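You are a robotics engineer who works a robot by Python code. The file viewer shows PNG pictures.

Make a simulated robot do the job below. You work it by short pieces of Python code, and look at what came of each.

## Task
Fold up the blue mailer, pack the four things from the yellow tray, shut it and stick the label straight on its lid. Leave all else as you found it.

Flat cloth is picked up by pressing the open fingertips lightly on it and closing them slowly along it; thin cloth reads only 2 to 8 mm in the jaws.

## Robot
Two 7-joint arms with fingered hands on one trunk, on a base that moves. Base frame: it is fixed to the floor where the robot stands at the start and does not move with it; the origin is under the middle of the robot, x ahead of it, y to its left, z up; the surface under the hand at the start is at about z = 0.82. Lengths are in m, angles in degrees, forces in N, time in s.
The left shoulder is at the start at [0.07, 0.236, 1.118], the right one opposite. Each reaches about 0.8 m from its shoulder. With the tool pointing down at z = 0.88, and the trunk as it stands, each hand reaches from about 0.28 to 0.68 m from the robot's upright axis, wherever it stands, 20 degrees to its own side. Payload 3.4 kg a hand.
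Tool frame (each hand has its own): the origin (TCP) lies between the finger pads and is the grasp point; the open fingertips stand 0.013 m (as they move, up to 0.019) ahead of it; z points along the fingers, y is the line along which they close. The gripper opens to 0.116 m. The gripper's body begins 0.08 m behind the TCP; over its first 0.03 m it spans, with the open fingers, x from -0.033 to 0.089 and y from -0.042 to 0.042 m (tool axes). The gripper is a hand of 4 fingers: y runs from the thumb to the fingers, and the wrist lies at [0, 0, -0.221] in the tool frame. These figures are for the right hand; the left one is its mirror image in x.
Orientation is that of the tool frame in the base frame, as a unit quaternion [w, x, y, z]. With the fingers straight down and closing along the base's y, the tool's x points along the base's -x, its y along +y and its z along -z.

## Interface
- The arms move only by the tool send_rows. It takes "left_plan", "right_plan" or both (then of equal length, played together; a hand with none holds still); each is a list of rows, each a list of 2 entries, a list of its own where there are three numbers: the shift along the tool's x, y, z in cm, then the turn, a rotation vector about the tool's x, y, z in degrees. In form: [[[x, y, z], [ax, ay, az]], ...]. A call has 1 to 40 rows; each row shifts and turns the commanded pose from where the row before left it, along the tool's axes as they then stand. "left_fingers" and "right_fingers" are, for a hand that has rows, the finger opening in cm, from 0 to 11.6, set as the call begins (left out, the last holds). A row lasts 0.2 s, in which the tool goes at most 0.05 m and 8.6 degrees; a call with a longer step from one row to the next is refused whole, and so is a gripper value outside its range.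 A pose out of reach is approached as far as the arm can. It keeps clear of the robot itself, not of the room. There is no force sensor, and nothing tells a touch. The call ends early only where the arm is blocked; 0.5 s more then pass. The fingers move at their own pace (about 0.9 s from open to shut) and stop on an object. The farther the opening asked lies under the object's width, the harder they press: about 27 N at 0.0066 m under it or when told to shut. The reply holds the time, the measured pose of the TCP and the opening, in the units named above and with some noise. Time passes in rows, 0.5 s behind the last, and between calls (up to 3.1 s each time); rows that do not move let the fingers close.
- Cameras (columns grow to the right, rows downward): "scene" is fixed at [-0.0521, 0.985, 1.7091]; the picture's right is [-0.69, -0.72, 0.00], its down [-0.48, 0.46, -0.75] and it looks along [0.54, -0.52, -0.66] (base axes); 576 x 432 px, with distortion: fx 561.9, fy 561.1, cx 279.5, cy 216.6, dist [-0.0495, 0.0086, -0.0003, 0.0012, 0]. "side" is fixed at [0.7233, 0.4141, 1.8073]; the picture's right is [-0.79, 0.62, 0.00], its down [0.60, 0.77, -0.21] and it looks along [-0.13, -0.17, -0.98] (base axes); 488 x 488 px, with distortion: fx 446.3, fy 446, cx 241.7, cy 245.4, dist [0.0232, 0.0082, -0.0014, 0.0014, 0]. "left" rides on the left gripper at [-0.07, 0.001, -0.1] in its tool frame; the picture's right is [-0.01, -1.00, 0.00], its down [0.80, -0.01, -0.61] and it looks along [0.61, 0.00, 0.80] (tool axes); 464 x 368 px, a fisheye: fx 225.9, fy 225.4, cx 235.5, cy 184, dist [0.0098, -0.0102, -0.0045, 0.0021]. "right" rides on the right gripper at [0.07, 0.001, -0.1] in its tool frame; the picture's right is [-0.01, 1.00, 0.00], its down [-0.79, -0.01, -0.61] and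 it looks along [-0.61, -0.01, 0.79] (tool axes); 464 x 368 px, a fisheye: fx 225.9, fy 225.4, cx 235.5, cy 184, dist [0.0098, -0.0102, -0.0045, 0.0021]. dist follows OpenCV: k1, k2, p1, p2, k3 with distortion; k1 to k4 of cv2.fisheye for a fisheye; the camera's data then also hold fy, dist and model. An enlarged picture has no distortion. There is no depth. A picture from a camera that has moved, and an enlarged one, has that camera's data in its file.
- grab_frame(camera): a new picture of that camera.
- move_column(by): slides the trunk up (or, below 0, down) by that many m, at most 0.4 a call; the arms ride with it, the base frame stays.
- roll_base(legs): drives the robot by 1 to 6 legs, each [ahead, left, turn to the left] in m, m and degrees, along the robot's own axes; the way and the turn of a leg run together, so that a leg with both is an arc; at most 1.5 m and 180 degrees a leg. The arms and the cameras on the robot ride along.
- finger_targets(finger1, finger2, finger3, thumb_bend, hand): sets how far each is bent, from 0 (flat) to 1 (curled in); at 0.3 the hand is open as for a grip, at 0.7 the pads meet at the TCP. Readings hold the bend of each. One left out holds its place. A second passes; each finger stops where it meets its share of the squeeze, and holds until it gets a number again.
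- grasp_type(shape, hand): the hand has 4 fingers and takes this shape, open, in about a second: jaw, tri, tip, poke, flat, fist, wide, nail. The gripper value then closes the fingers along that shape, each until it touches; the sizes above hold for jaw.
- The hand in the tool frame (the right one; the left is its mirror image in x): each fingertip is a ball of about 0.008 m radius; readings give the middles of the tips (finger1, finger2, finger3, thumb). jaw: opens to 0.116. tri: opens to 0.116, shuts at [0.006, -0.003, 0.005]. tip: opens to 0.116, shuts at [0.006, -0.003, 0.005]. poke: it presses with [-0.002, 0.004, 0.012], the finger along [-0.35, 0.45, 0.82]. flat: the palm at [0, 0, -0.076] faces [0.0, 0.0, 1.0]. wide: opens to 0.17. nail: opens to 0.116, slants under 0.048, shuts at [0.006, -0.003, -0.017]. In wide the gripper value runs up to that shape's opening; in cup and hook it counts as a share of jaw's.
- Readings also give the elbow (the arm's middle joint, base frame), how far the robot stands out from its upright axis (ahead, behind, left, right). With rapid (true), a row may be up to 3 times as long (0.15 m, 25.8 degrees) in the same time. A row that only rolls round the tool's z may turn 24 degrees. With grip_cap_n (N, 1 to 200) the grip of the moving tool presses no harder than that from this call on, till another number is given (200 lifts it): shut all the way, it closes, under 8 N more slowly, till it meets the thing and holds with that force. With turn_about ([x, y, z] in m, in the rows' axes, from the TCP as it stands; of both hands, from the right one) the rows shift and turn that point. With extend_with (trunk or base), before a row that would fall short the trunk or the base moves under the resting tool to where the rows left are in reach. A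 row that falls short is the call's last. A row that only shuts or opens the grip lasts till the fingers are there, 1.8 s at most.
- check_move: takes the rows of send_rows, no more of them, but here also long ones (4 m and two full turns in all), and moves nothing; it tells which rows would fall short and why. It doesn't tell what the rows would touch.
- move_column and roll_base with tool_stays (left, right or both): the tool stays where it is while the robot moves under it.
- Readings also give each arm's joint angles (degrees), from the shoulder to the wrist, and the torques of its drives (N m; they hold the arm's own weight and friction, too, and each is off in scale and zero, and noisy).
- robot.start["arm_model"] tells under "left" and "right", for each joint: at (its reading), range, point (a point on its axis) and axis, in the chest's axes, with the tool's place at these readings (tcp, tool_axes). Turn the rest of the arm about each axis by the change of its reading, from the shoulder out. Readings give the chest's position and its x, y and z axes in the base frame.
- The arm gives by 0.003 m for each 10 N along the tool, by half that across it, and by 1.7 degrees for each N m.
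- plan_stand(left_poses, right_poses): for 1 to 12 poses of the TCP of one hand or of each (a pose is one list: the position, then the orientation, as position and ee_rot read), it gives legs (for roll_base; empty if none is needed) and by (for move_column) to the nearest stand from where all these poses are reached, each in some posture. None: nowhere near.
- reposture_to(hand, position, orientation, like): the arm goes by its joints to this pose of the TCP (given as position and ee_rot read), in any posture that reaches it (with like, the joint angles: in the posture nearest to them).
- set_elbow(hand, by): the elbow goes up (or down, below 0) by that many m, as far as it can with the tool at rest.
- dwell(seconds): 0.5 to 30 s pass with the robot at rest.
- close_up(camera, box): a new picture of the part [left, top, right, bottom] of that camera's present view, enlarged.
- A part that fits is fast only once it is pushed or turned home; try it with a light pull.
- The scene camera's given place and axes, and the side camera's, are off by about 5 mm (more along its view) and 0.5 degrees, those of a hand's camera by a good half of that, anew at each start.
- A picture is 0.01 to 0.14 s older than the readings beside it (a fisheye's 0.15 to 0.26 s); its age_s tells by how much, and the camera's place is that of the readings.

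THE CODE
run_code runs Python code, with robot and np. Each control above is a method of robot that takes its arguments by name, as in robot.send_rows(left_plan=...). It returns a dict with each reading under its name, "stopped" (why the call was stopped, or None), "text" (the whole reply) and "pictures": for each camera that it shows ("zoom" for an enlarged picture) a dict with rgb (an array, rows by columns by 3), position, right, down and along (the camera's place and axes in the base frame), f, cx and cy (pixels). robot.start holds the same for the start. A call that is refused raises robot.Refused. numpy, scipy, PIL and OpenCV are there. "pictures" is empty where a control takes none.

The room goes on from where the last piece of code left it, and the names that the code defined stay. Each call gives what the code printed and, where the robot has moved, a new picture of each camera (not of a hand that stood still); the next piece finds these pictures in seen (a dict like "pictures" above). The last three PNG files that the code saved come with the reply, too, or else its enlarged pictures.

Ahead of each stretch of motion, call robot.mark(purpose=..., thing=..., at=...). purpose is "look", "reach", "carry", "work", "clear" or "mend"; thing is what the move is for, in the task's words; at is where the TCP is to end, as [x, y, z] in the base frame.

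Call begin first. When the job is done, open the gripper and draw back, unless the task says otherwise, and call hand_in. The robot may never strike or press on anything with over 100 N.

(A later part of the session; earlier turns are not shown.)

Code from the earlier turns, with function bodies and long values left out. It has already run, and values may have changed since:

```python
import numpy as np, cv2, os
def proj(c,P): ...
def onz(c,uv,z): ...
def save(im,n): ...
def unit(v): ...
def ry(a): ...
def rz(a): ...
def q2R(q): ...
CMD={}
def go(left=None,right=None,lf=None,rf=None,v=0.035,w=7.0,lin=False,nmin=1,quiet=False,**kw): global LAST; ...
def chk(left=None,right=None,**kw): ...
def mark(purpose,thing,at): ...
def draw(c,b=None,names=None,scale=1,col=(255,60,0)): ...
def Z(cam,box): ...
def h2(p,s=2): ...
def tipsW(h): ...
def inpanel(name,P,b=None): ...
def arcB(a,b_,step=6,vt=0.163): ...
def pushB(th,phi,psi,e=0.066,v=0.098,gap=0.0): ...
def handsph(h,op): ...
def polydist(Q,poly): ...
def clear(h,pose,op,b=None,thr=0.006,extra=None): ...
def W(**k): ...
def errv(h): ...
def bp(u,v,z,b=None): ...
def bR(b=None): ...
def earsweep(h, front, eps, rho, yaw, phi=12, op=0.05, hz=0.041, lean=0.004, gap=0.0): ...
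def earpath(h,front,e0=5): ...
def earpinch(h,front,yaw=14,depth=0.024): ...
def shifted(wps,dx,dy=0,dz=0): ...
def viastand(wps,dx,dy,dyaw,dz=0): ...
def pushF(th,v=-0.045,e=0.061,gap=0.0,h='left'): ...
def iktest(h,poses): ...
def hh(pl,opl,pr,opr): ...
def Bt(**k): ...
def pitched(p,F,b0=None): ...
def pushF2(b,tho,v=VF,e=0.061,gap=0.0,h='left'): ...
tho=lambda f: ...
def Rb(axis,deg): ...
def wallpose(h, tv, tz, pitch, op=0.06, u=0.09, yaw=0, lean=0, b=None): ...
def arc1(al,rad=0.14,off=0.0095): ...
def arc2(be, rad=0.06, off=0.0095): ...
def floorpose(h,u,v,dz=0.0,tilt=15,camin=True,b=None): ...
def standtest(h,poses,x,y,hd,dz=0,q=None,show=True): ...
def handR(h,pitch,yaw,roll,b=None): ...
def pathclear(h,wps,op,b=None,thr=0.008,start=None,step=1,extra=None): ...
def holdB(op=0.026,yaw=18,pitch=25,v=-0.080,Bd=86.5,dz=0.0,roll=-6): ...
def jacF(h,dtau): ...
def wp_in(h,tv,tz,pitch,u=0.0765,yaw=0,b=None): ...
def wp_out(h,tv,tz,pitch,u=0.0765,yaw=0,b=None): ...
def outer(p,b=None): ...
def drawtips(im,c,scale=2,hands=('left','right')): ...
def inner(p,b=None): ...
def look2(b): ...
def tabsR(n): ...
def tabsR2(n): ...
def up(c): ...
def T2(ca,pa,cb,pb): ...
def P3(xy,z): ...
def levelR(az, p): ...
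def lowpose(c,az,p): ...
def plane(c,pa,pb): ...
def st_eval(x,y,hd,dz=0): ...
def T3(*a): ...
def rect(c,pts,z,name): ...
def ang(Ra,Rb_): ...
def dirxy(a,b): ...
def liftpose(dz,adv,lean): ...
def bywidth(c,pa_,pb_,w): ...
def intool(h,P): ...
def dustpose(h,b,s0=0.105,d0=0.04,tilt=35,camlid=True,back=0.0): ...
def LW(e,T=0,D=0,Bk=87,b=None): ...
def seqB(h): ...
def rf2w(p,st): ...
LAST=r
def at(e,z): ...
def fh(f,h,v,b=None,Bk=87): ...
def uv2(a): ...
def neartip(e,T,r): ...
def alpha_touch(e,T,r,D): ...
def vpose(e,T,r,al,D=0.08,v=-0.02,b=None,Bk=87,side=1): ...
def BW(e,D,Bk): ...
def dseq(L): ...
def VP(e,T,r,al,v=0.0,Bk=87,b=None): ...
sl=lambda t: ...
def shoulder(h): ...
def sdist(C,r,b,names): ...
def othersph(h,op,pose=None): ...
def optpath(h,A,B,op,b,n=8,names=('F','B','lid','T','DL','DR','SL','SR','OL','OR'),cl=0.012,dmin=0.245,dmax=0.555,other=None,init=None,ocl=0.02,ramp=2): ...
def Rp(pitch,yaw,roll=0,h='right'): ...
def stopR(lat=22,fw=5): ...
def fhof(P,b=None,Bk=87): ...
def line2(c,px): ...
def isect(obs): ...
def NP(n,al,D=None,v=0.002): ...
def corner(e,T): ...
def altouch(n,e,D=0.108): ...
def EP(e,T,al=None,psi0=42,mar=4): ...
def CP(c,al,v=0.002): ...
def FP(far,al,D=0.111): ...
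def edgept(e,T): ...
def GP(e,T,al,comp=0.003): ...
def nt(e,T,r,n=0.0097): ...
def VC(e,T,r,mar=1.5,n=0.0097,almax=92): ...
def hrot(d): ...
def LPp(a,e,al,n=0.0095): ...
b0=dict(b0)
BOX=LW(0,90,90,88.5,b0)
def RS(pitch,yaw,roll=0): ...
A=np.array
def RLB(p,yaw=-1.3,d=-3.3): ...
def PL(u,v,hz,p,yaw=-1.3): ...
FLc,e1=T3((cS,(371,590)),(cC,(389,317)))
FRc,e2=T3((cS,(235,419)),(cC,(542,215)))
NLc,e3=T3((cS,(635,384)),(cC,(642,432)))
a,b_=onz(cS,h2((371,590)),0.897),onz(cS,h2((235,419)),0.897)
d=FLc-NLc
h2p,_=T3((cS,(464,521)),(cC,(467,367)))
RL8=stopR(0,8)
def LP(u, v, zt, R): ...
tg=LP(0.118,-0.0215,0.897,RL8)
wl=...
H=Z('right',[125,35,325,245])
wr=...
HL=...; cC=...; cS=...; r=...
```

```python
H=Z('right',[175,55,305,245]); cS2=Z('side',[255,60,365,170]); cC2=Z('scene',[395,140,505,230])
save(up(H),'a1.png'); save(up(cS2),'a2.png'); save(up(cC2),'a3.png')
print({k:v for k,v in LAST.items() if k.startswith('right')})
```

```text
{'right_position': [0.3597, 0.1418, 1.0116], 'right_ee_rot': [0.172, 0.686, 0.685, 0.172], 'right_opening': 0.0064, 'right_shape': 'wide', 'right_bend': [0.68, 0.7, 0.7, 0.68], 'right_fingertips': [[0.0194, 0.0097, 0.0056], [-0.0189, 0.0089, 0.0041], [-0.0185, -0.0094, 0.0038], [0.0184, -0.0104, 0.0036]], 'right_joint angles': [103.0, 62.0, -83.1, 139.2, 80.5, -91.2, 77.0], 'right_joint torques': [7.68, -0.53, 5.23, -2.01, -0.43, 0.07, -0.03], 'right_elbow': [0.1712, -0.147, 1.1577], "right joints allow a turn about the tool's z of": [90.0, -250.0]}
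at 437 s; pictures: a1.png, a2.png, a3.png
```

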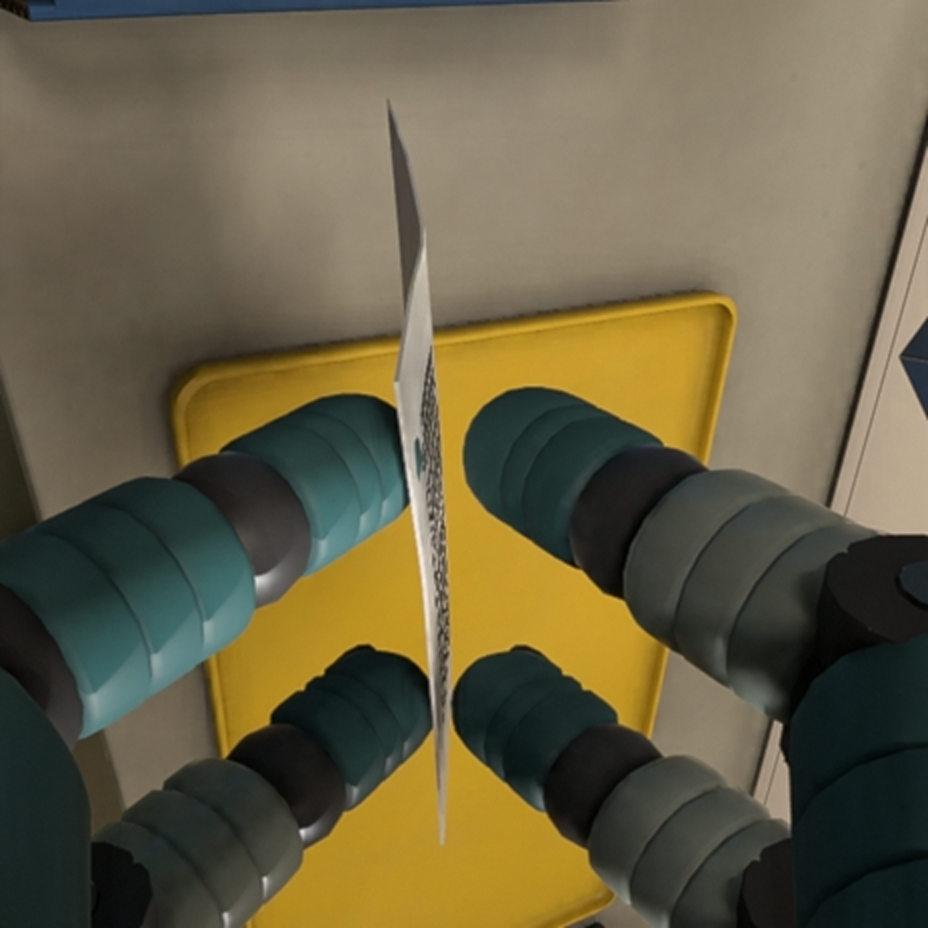

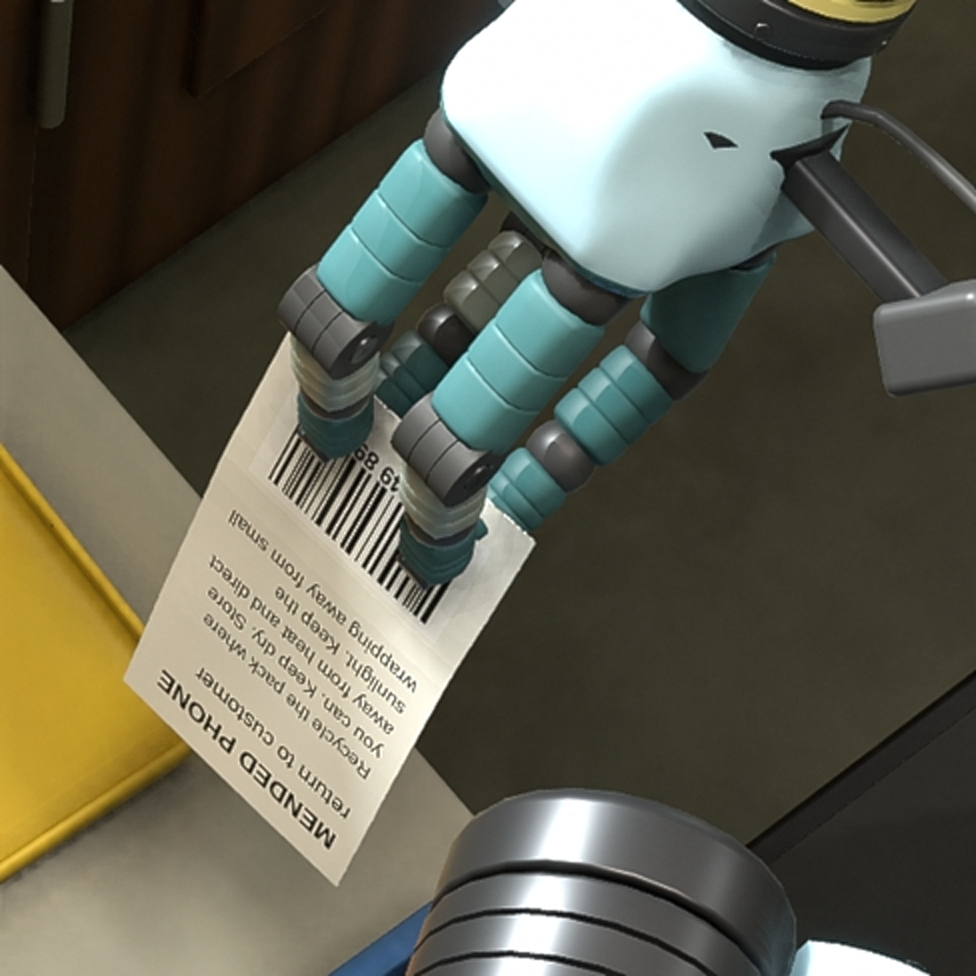

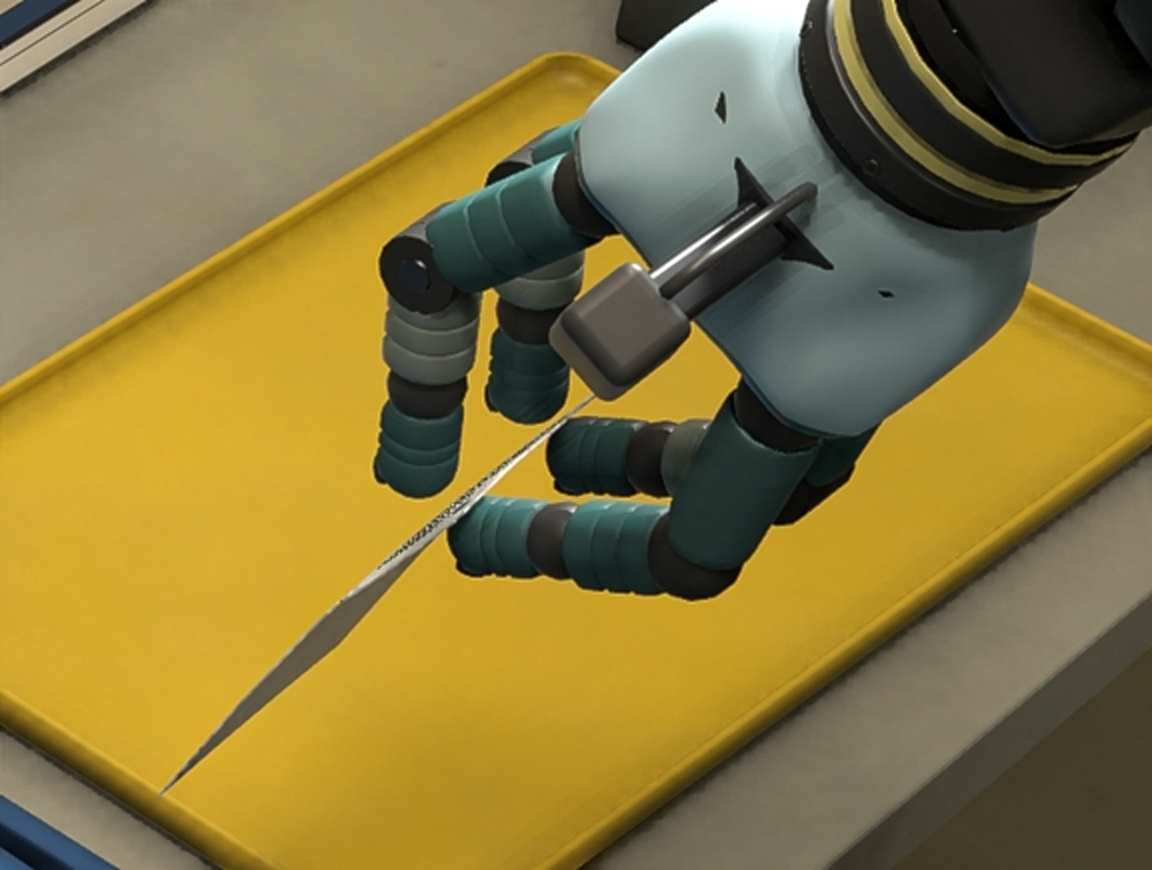

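```python
old=A([onz(cS,h2(p),0.898) for p in [(85,322),(512,862),(864,594)]]); new=A([onz(cS,h2(p),0.898) for p in [(126,291),(556,830),(906,560)]])
print(np.round(new-old,4)); 
da=np.degrees(np.arctan2(*(new[1]-new[0])[1::-1])-np.arctan2(*(old[1]-old[0])[1::-1])); print('turn',da)
b1=dict(b0); b0=dict(b0); c_old=old.mean(0); c_new=new.mean(0)
o=c_new+rz(da)@(A([b1['x'],b1['y'],0.898])-c_old); b0.update(x=o[0],y=o[1],yaw=b1['yaw']+da); print(b0['x'],b0['y'],b0['yaw'])
BOX=LW(0,90,90,88.5,b0); BOX['F']=86
save(draw(cS,BOX,['lid','F','SL','SR'],2),'a1.png'); save(draw(cC,BOX,['lid','F','SL','SR'],2),'a2.png')
YB=b0['yaw']-0.1
RL8=stopR(0,8)
wl=[(CMD['left'][0]+A([0,0,0.022]),CMD['left'][1],0.012),(A([0.492,0.35,0.955]),stopR(2,7),0.03),(A([0.487,0.41,0.962]),stopR(3,7))]
hov=PL(0.044,-0.0142,0.068,16,YB); print(hov[0])
wr=[(A([0.41,0.145,1.02]),RS(48,-2)),(A([0.43,0.19,1.005]),RLB(27,YB)),(A([0.408,0.26,0.982]),RLB(18,YB),0.025),hov+(0.015,)]
r=chk(left=wl); r=chk(right=wr)
wd=[PL(0.0445,-0.0142,0.050,16,YB)+(0.009,),PL(0.0378,-0.0142,0.037,19,YB)+(0.006,),PL(0.035,-0.0142,0.025,23,YB)+(0.005,),PL(0.0,-0.0142,0.035,23,YB)]
r=chk(right=wr+wd)
```

```text
[[-0.0184 -0.0001  0.    ]
 [-0.0187  0.0009  0.    ]
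 [-0.0194 -0.0001  0.    ]]
turn 0.05548959696741358
0.346401784862726 0.31502863099926637 -1.2445104030325864
[0.3853 0.3003 0.9674]
6 every row is in reach
left fingertips at the last pose, as now bent (base frame): [[0.507, 0.429, 0.96], [0.469, 0.43, 0.955], [0.468, 0.389, 0.956], [0.506, 0.386, 0.961]]
12 every row is in reach
right fingertips at the last pose, as now bent (base frame): [[0.395, 0.319, 0.975], [0.391, 0.281, 0.975], [0.386, 0.282, 0.957], [0.389, 0.318, 0.956]]
20 every row is in reach
right fingertips at the last pose, as now bent (base frame): [[0.352, 0.32, 0.941], [0.348, 0.282, 0.941], [0.341, 0.283, 0.925], [0.343, 0.319, 0.923]]
at 437 s; pictures: scene, side, a1.png, a2.png
```

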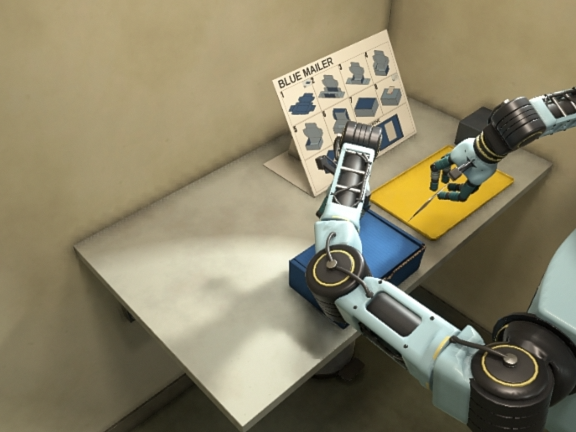

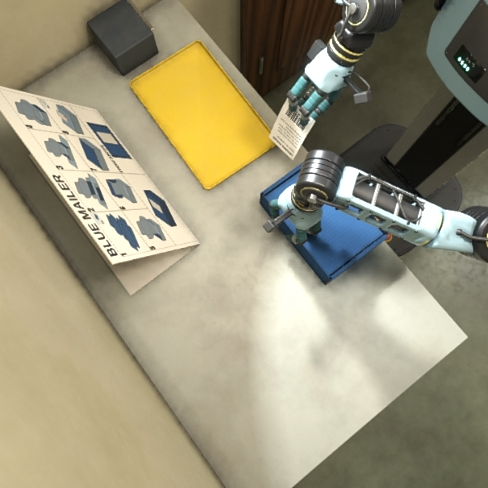

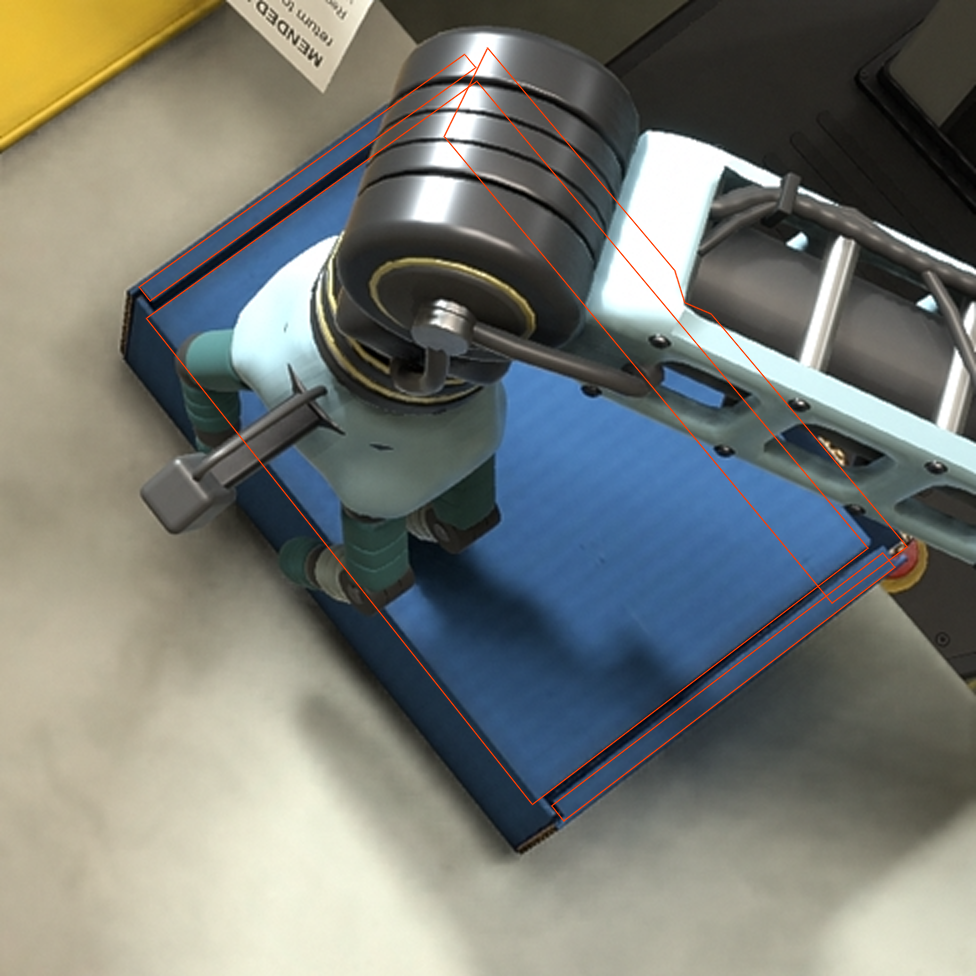

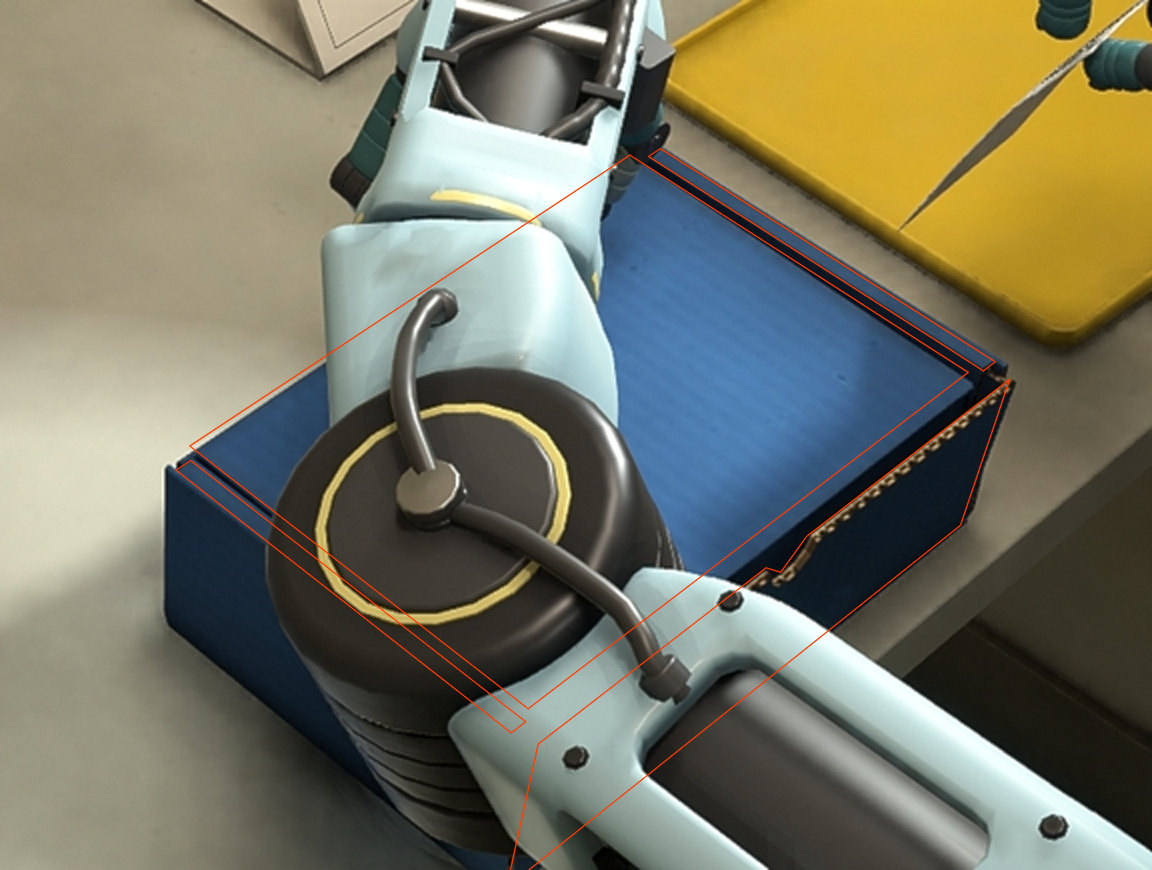

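```python
mark('mend','label',hov[0]); r=go(left=wl,right=wr,rf=0)
print(r['right_elbow'],r['right_bend'],np.round(inpanel('base',tipsW('right'),b0),4))
H=Z('right',[165,35,325,245]); cS=Z('side',[240,135,410,305]); HL=Z('left',[200,90,420,310])
save(up(H),'a1.png'); save(up(cS),'a2.png'); save(up(HL),'a3.png')
```

```text
rows 12
t 441.0 stopped None
  left [0.4859 0.4084 0.9622] err mm [-1.1 -1.6  0.2] deg [ 0.1 -0.3 -0.2] open 0.0271 q [79, 24, -63, 86, 73, -104, 144]
  right [0.3859 0.3018 0.967 ] err mm [ 0.6  1.5 -0.4] deg [ 0.2 -0.1 -0.1] open 0.0019 q [98, 9, -114, 130, 23, -115, 124]
[0.2941, 0.0682, 1.1461] [0.73, 0.71, 0.72, 0.68] [[ 0.0439  0.0069  0.1474]
 [ 0.0442 -0.0307  0.1502]
 [ 0.0414 -0.0317  0.1397]
 [ 0.0417  0.0058  0.1369]]
at 441 s; pictures: scene, right, left, side, a1.png, a2.png, a3.png
```

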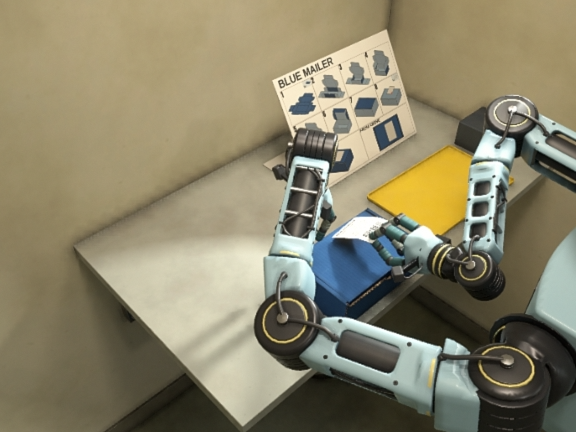

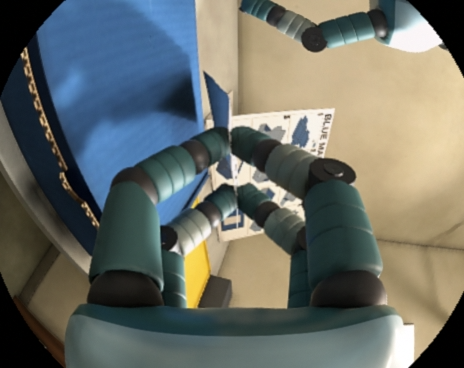

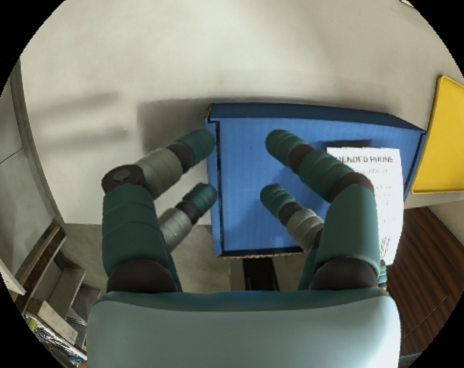

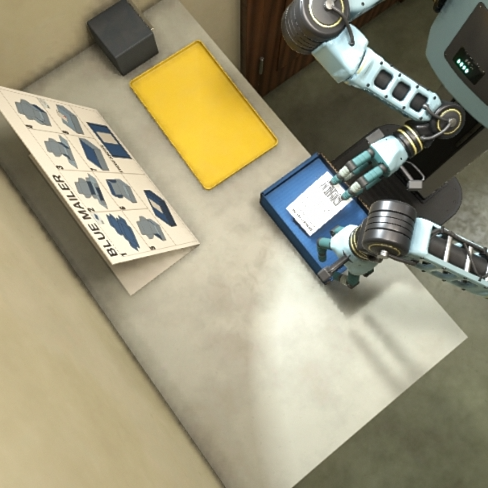

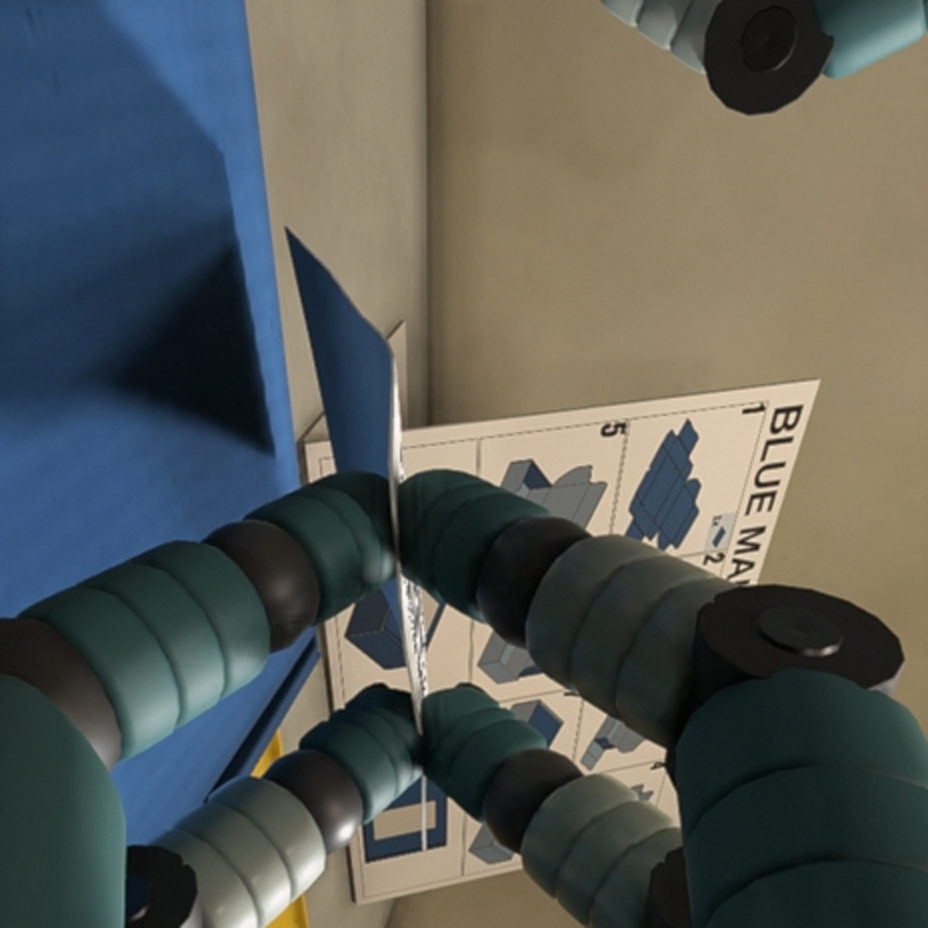

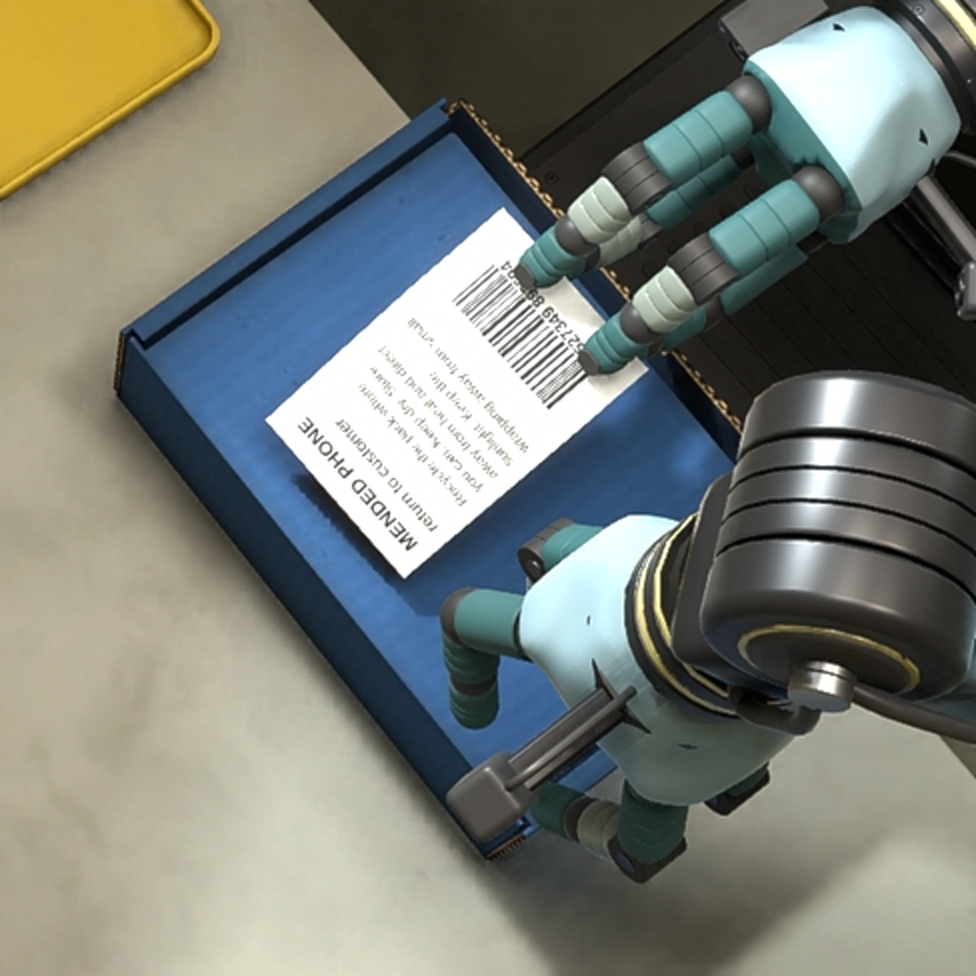

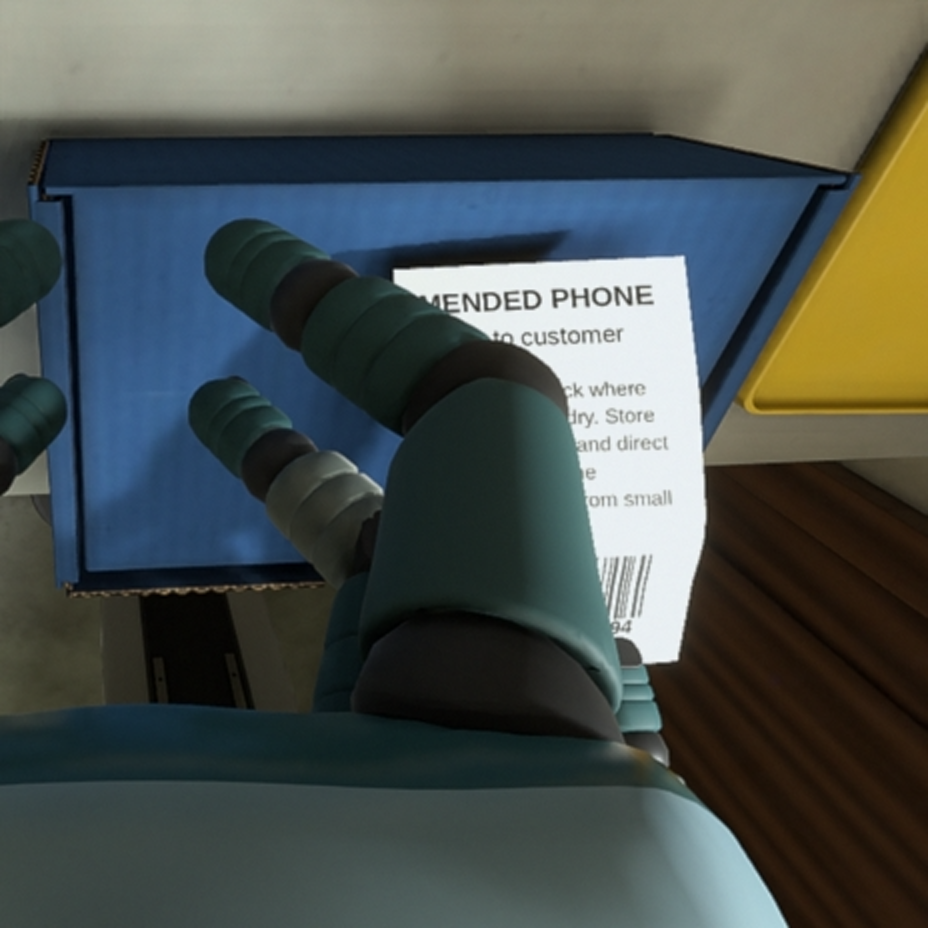

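```python
cC=Z('scene',[295,185,425,300]); save(up(cC),'a1.png')
FLc,e1=T3((cS,(406,578)),(HL,(393,269))); FRc,e2=T3((cS,(266,420)),(HL,(684,256))); NRc,e3=T3((cS,(502,208)),(HL,(678,661)))
for n,p,e in(('far left',FLc,e1),('far right',FRc,e2),('near right',NRc,e3)): print(n,p,e,np.round(inpanel('base',p,b0),4))
print(np.round((proj(cC,A([FLc,FRc,NRc]))+.5)*2-.5))
print('box BR outer',T3((cS,(120,332)),(HL,(858,175))), 'BL bottom',T3((cS,(491,860)),(HL,(45,140))))
```

```text
far left [0.48   0.3325 0.9121] [0.0011 0.0011] [0.1332 0.0204 0.0906]
far right [0.4831 0.2566 0.917 ] [0.0006 0.0006] [ 0.1379 -0.0554  0.0955]
near right [0.3828 0.2557 0.9659] [0.0011 0.0011] [ 0.0377 -0.0585  0.1444]
[[357. 391.]
 [533. 244.]
 [845. 288.]]
box BR outer (array([0.4978, 0.1923, 0.8947]), array([0., 0.])) BL bottom (array([0.4985, 0.4299, 0.8109]), array([0.0011, 0.0011]))
at 441 s; pictures: a1.png
```

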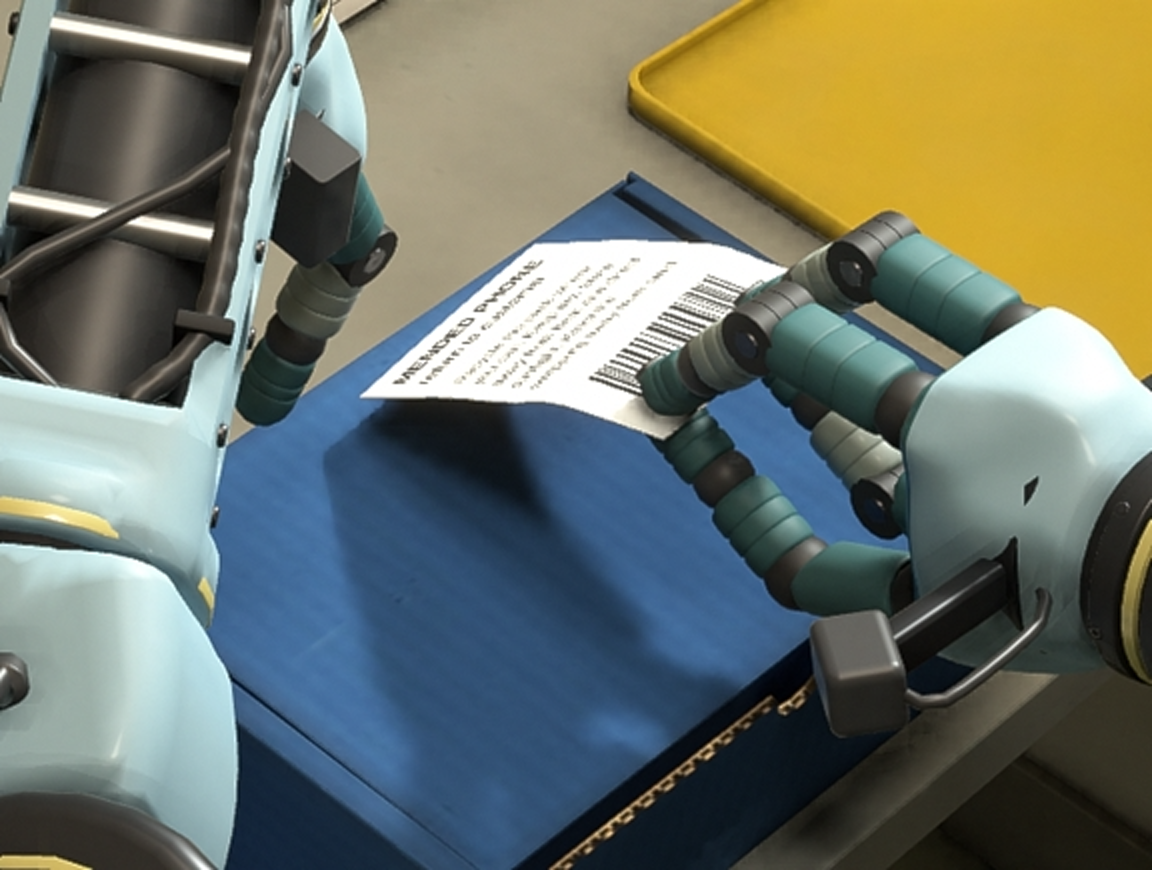

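```python
FLc,e1=T3((cS,(406,578)),(cC,(360,397))); FRc,e2=T3((cS,(266,420)),(cC,(535,242))); NLc,e3=T3((cS,(650,371)),(cC,(665,440)))
for n,p,e in(('far left',FLc,e1),('far right',FRc,e2),('near left',NLc,e3)): print(n,p,e,np.round(inpanel('base',p,b0),4))
print('box BR outer',T3((cS,(120,332)),(cC,(631,172))))
d=unit(FLc-FRc); vb=bR(b0)@A([0,1.0,0]); print(np.linalg.norm(FLc-FRc),'yaw',np.degrees(np.arctan2(d[1],d[0]))-90,'roll',np.degrees(np.arcsin(d[2])), 'perp check',unit(FLc-NLc)@d)
Rm=q2R(LAST['right_ee_rot']); pm=A(LAST['right_position'])
dT=Rm.T@d; print('hinge dir in tool',np.round(dT,3),'near left in tool',np.round(Rm.T@(NLc-pm),4),'far left',np.round(Rm.T@(FLc-pm),4))
print(LAST['right_fingertips'])
```

```text
far left [0.4786 0.3326 0.9107] [0. 0.] [0.1318 0.0204 0.0892]
far right [0.4826 0.2567 0.9179] [0.0001 0.0001] [ 0.1374 -0.0554  0.0964]
near left [0.3796 0.3328 0.9645] [0.0003 0.0003] [0.0328 0.0185 0.143 ]
box BR outer (array([0.4982, 0.1927, 0.8963]), array([0., 0.]))
0.07634559581272521 yaw 3.0167495939019773 roll -5.411491976763905 perp check -0.002769065352239499
hinge dir in tool [ 0.988 -0.115 -0.104] near left in tool [ 0.0304 -0.0044 -0.0078] far left [ 0.0388 -0.029   0.1018]
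[[0.0195, 0.0029, 0.0023], [-0.0181, 0.0058, 0.0041], [-0.0191, -0.005, 0.0043], [0.0184, -0.0078, 0.0031]]
at 441 s; pictures: none, as the robot has not moved
```

```python
pc,Rc=CMD['right']; dT=Rc.T@d; xT=unit(A([0,0,1.0])-dT*dT[2]); Rrel=np.stack([xT,dT,np.cross(xT,dT)],1)
nT=Rc.T@(NLc-pc)-0.038*dT
def PN(u,zb,p,v=-0.021,dy=0):
    R=rz(b0['yaw']+dy)@ry(p)@Rrel.T; return bp(u,v,zb,b0)-R@nT,R
wd=[PN(0.0345,0.135,16)+(0.006,3),PN(0.034,0.127,16)+(0.008,),PN(0.0275,0.116,20)+(0.006,),PN(0.0252,0.1055,25)+(0.005,)]
pathclear('right',wd,0.002,BOX,thr=0.01)
print(np.round(wd[-1][0],4),np.round(wd[-1][1],3))
r=chk(right=wd+[PN(-0.005,0.108,25)])
```

```text
right 7 [ 0.029 -0.016  0.105] ['F/f3mid 7', 'lid/f3mid 8', 'T/f3mid 8']
[0.3751 0.2985 0.9262] [[ 0.162  0.407  0.899]
 [ 0.985 -0.12  -0.123]
 [ 0.058  0.906 -0.42 ]]
9 every row is in reach
right fingertips at the last pose, as now bent (base frame): [[0.353, 0.318, 0.931], [0.349, 0.28, 0.931], [0.344, 0.281, 0.921], [0.348, 0.318, 0.921]]
at 441 s; pictures: scene, side
```

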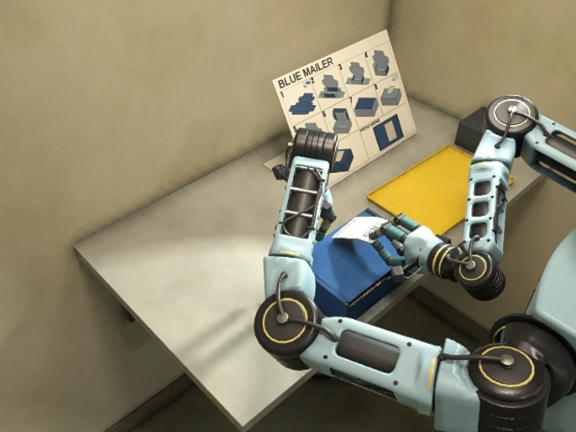

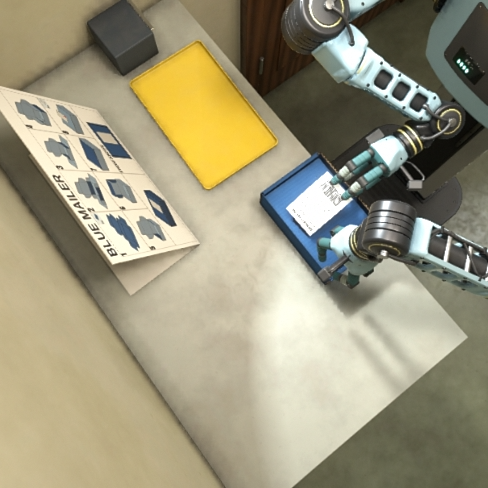

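```python
mark('mend','label',wd[-1][0]); r=go(right=wd)
print(r['right_elbow'],r['right_bend'],np.round(inpanel('base',tipsW('right'),b0),4))
H=Z('right',[125,35,325,245]); cS=Z('side',[240,135,410,305]); cC=Z('scene',[295,185,425,300])
save(up(H),'a1.png'); save(up(cS),'a2.png'); save(up(cC),'a3.png')
```

```text
rows 8
t 443.0 stopped None
  left [0.4859 0.4088 0.9618] err mm [-1.1 -1.2 -0.2] deg [-0.  -0.3 -0.2] open 0.0271 q [78, 25, -63, 86, 73, -104, 144]
  right [0.3752 0.2977 0.9257] err mm [ 0.1 -0.8 -0.5] deg [ 0.  -0.2 -0.3] open 0.0019 q [97, 7, -115, 128, 32, -112, 134]
[0.2951, 0.0752, 1.1411] [0.73, 0.71, 0.72, 0.68] [[ 0.0353  0.002   0.107 ]
 [ 0.0326 -0.0357  0.1067]
 [ 0.0282 -0.0355  0.0967]
 [ 0.0315  0.002   0.0969]]
at 443 s; pictures: scene, right, side, a1.png, a2.png, a3.png
```

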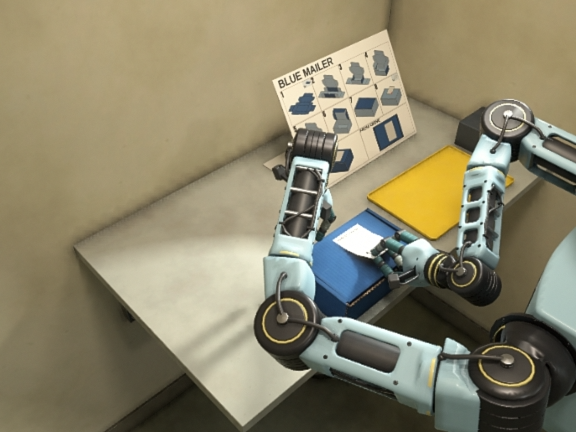

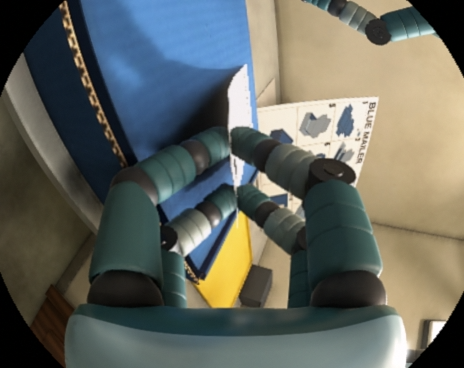

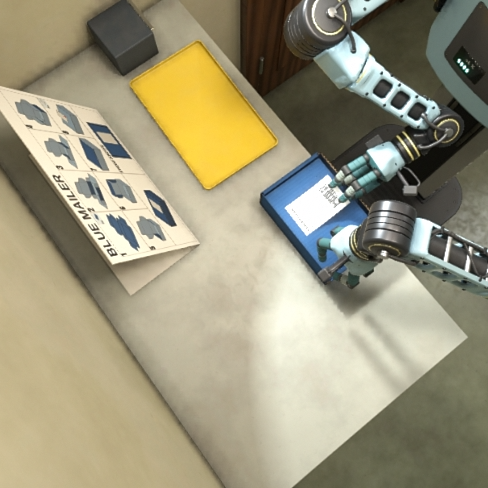

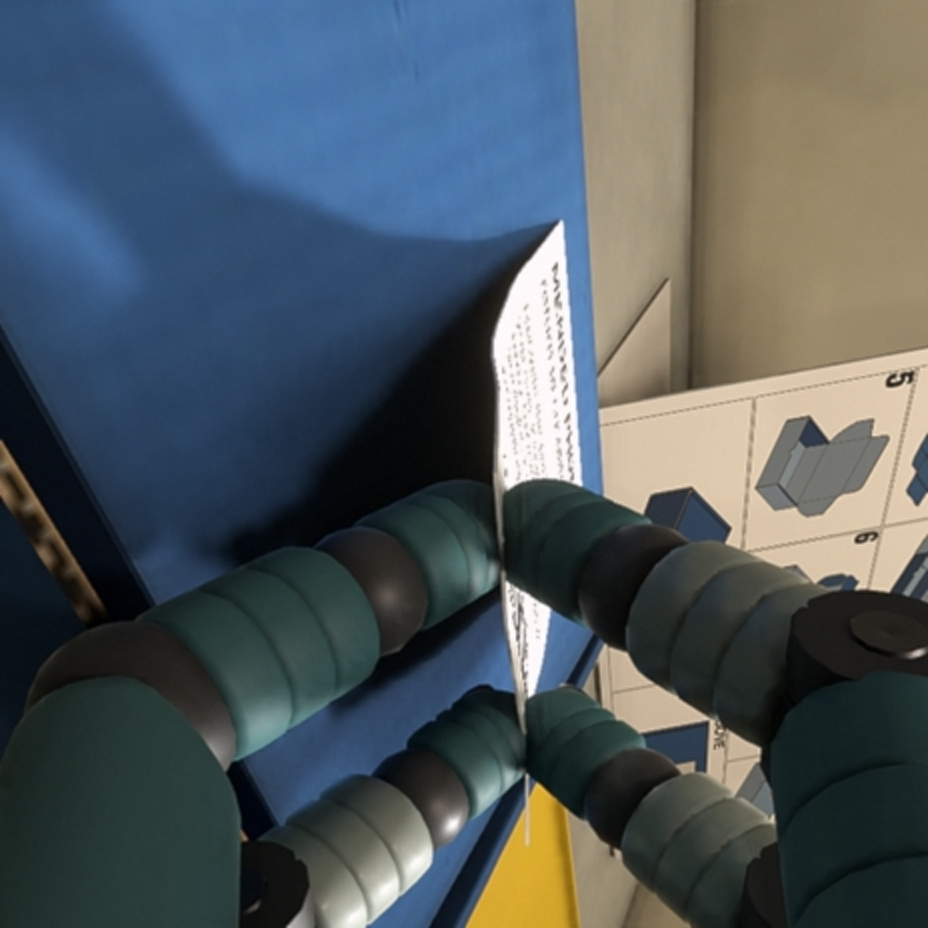

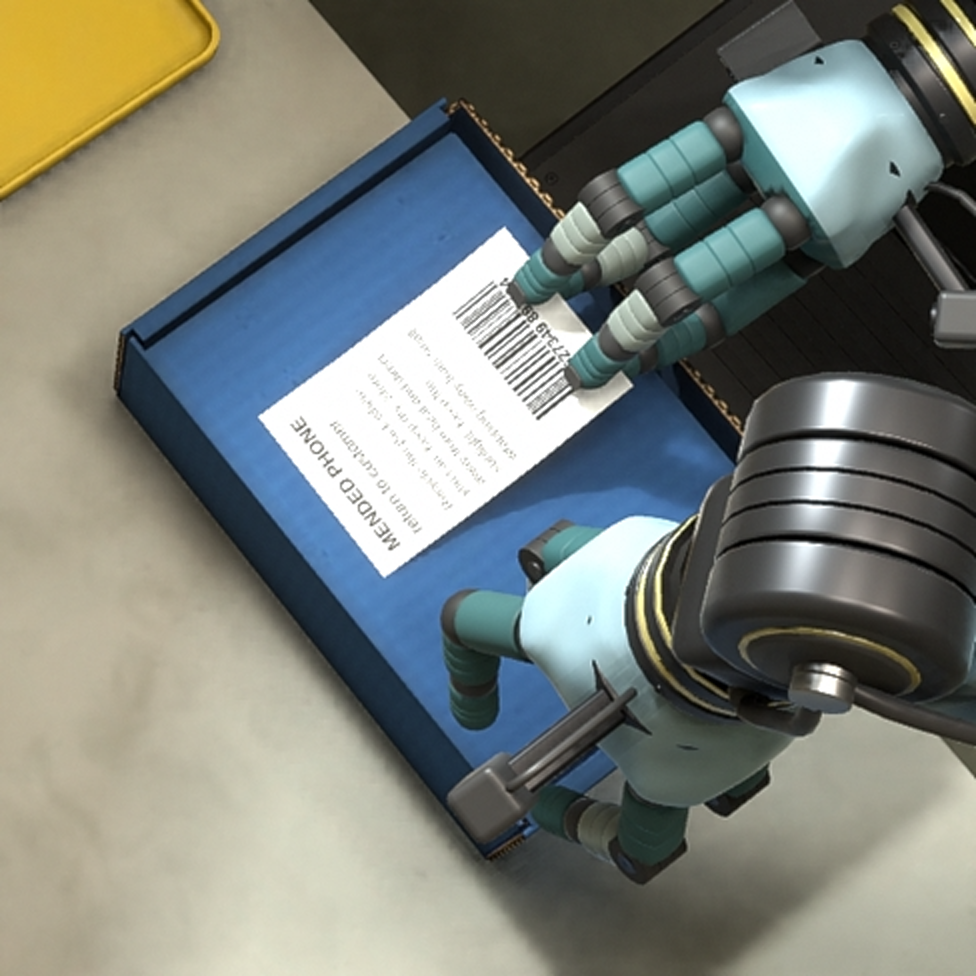

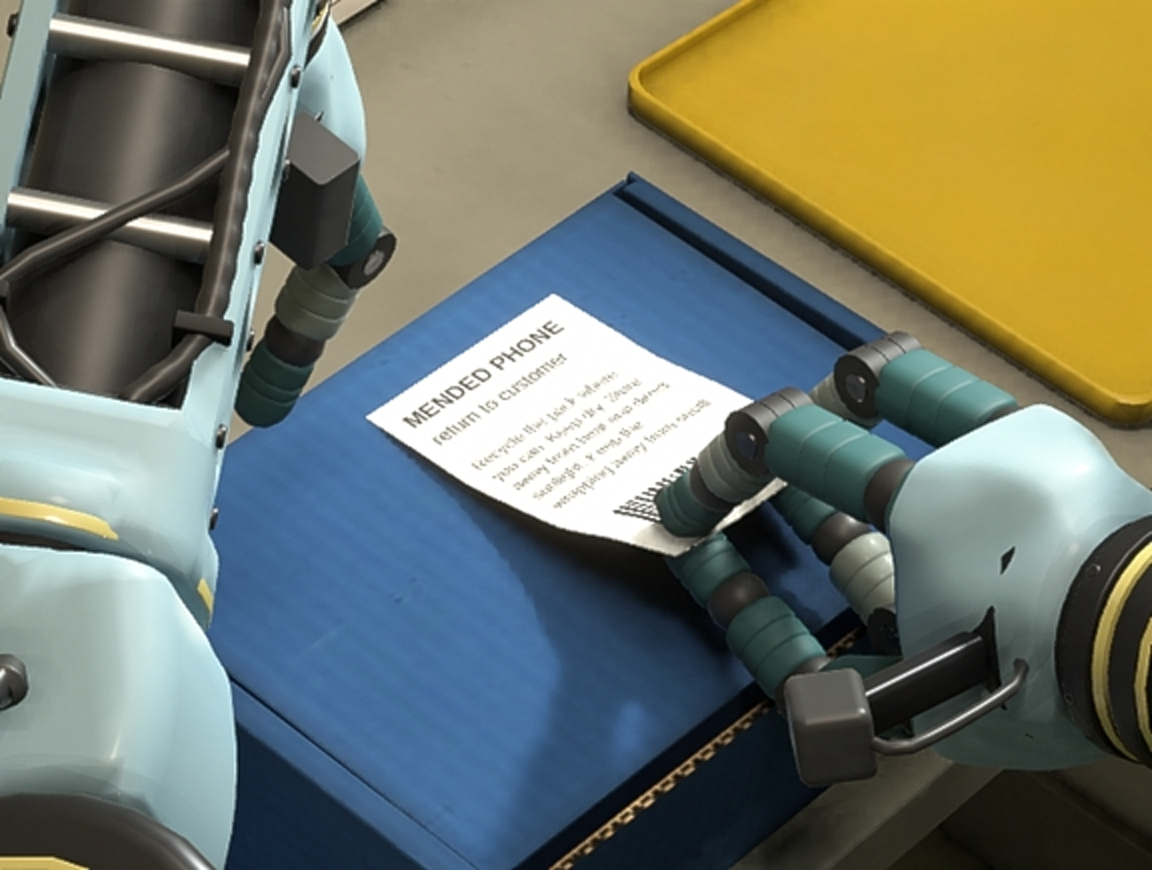

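```python
FLc,e1=T3((cS,(385,578)),(cC,(365,417))); FRc,e2=T3((cS,(258,416)),(cC,(553,293))); NLc,e3=T3((cS,(634,386)),(cC,(676,556)))
for n,p,e in(('far left',FLc,e1),('far right',FRc,e2),('near left',NLc,e3)): print(n,p,e,np.round(inpanel('base',p,b0),4))
d=FLc-FRc; y1=np.degrees(np.arctan2(d[1],d[0]))-90; d=FLc-NLc; y2=np.degrees(np.arctan2(d[1],d[0])); print(y1,y2,b0['yaw'])
wl=[LP(0.116,0.02,0.93,RL8)+(0.028,),LP(0.115,-0.0195,0.91,RL8)+(0.016,),LP(0.115,-0.020,0.902,RL8)+(0.008,),LP(0.115,-0.020,0.8935,RL8)+(0.005,)]
r=chk(left=wl)
if abs((y1+y2)/2-b0['yaw'])<1.0 and 'every row is in reach' in r['text']:
    mark('work','label',wl[-1][0]); r=go(left=wl)
    print(r['left_bend'],r['left_joint torques'],np.round(inpanel('base',tipsW('left'),b0),4))
    H=Z('right',[125,35,325,245]); HL=Z('left',[130,90,340,290]); save(up(H),'a1.png'); save(up(HL),'a3.png')
```

```text
Traceback (most recent call last):
  File "code249", line 2, in <module>
    FLc,e1=T3((cS,(385,578)),(cC,(365,417))); FRc,e2=T3((cS,(258,416)),(cC,(553,293))); NLc,e3=T3((cS,(634,386)),(cC,(676,556)))
           ~~^^^^^^^^^^^^^^^^^^^^^^^^^^^^^^^
  File "code149", line 2, in T3
    p,e=tri([(c,h2(px)) for c,px in a]); return np.round(p,4),np.round(e,4)
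        ~~~^^^^^^^^^^^^^^^^^^^^^^^^^^^^
  File "code4", line 40, in tri
    d=ray(c,uv)[0]; M=np.eye(3)-np.outer(d,d); A+=M; b+=M@c['position']; L.append((M,c['position']))
      ~~~^^^^^^
  File "code4", line 33, in ray
    D=Q@Rc(c); return D/np.linalg.norm(D,axis=1,keepdims=True)
        ~~^^^
TypeError: 'numpy.ndarray' object is not callable
at 443 s; pictures: none, as the robot has not moved
```

```python
def Rc(c): return np.array([c['right'],c['down'],c['along']],float)
FLc,e1=T3((cS,(385,578)),(cC,(365,417))); FRc,e2=T3((cS,(258,416)),(cC,(553,293))); NLc,e3=T3((cS,(634,386)),(cC,(676,556)))
for n,p,e in(('far left',FLc,e1),('far right',FRc,e2),('near left',NLc,e3)): print(n,p,e,np.round(inpanel('base',p,b0),4))
d=FLc-FRc; y1=np.degrees(np.arctan2(d[1],d[0]))-90; d=FLc-NLc; y2=np.degrees(np.arctan2(d[1],d[0])); print(y1,y2,b0['yaw'])
wl=[LP(0.116,0.02,0.93,RL8)+(0.028,),LP(0.115,-0.0195,0.91,RL8)+(0.016,),LP(0.115,-0.020,0.902,RL8)+(0.008,),LP(0.115,-0.020,0.8935,RL8)+(0.005,)]
r=chk(left=wl)
if abs((y1+y2)/2-b0['yaw'])<1.0 and 'every row is in reach' in r['text']:
    mark('work','label',wl[-1][0]); r=go(left=wl)
    print(r['left_bend'],r['left_joint torques'],np.round(inpanel('base',tipsW('left'),b0),4))
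    H=Z('right',[125,35,325,245]); HL=Z('left',[130,90,340,290]); save(up(H),'a1.png'); save(up(HL),'a3.png')
```

```text
far left [0.481  0.3267 0.8975] [0.0001 0.0001] [0.1343 0.0146 0.076 ]
far right [0.4787 0.2503 0.8973] [0.0002 0.0002] [ 0.1337 -0.0618  0.0758]
near left [0.3725 0.33   0.9263] [0. 0.] [0.0258 0.0155 0.1048]
-1.7243521461379316 -1.7420995640135255 -1.2445104030325864
9 every row is in reach
left fingertips at the last pose, as now bent (base frame): [[0.498, 0.312, 0.908], [0.461, 0.312, 0.902], [0.46, 0.27, 0.902], [0.497, 0.269, 0.907]]
rows 9
t 445.2 stopped None
  left [0.4784 0.2892 0.9141] err mm [-0.7 -2.9  5. ] deg [-0.   0.1 -0.1] open 0.0276 q [77, 4, -70, 72, 64, -100, 151]
  right [0.3759 0.2987 0.9241] err mm [ 0.8  0.2 -2.1] deg [ 0.1 -0.3 -0.3] open 0.0016 q [97, 7, -115, 128, 31, -112, 134]
[0.61, 0.61, 0.61, 0.6] [9.33, -1.09, 2.0, 1.26, 0.19, 0.01, 0.0] [[ 0.1519 -0.0015  0.0908]
 [ 0.1142 -0.0012  0.0855]
 [ 0.1147 -0.0442  0.0864]
 [ 0.1523 -0.0454  0.0899]]
at 445 s; pictures: scene, left, side, a1.png, a3.png
```

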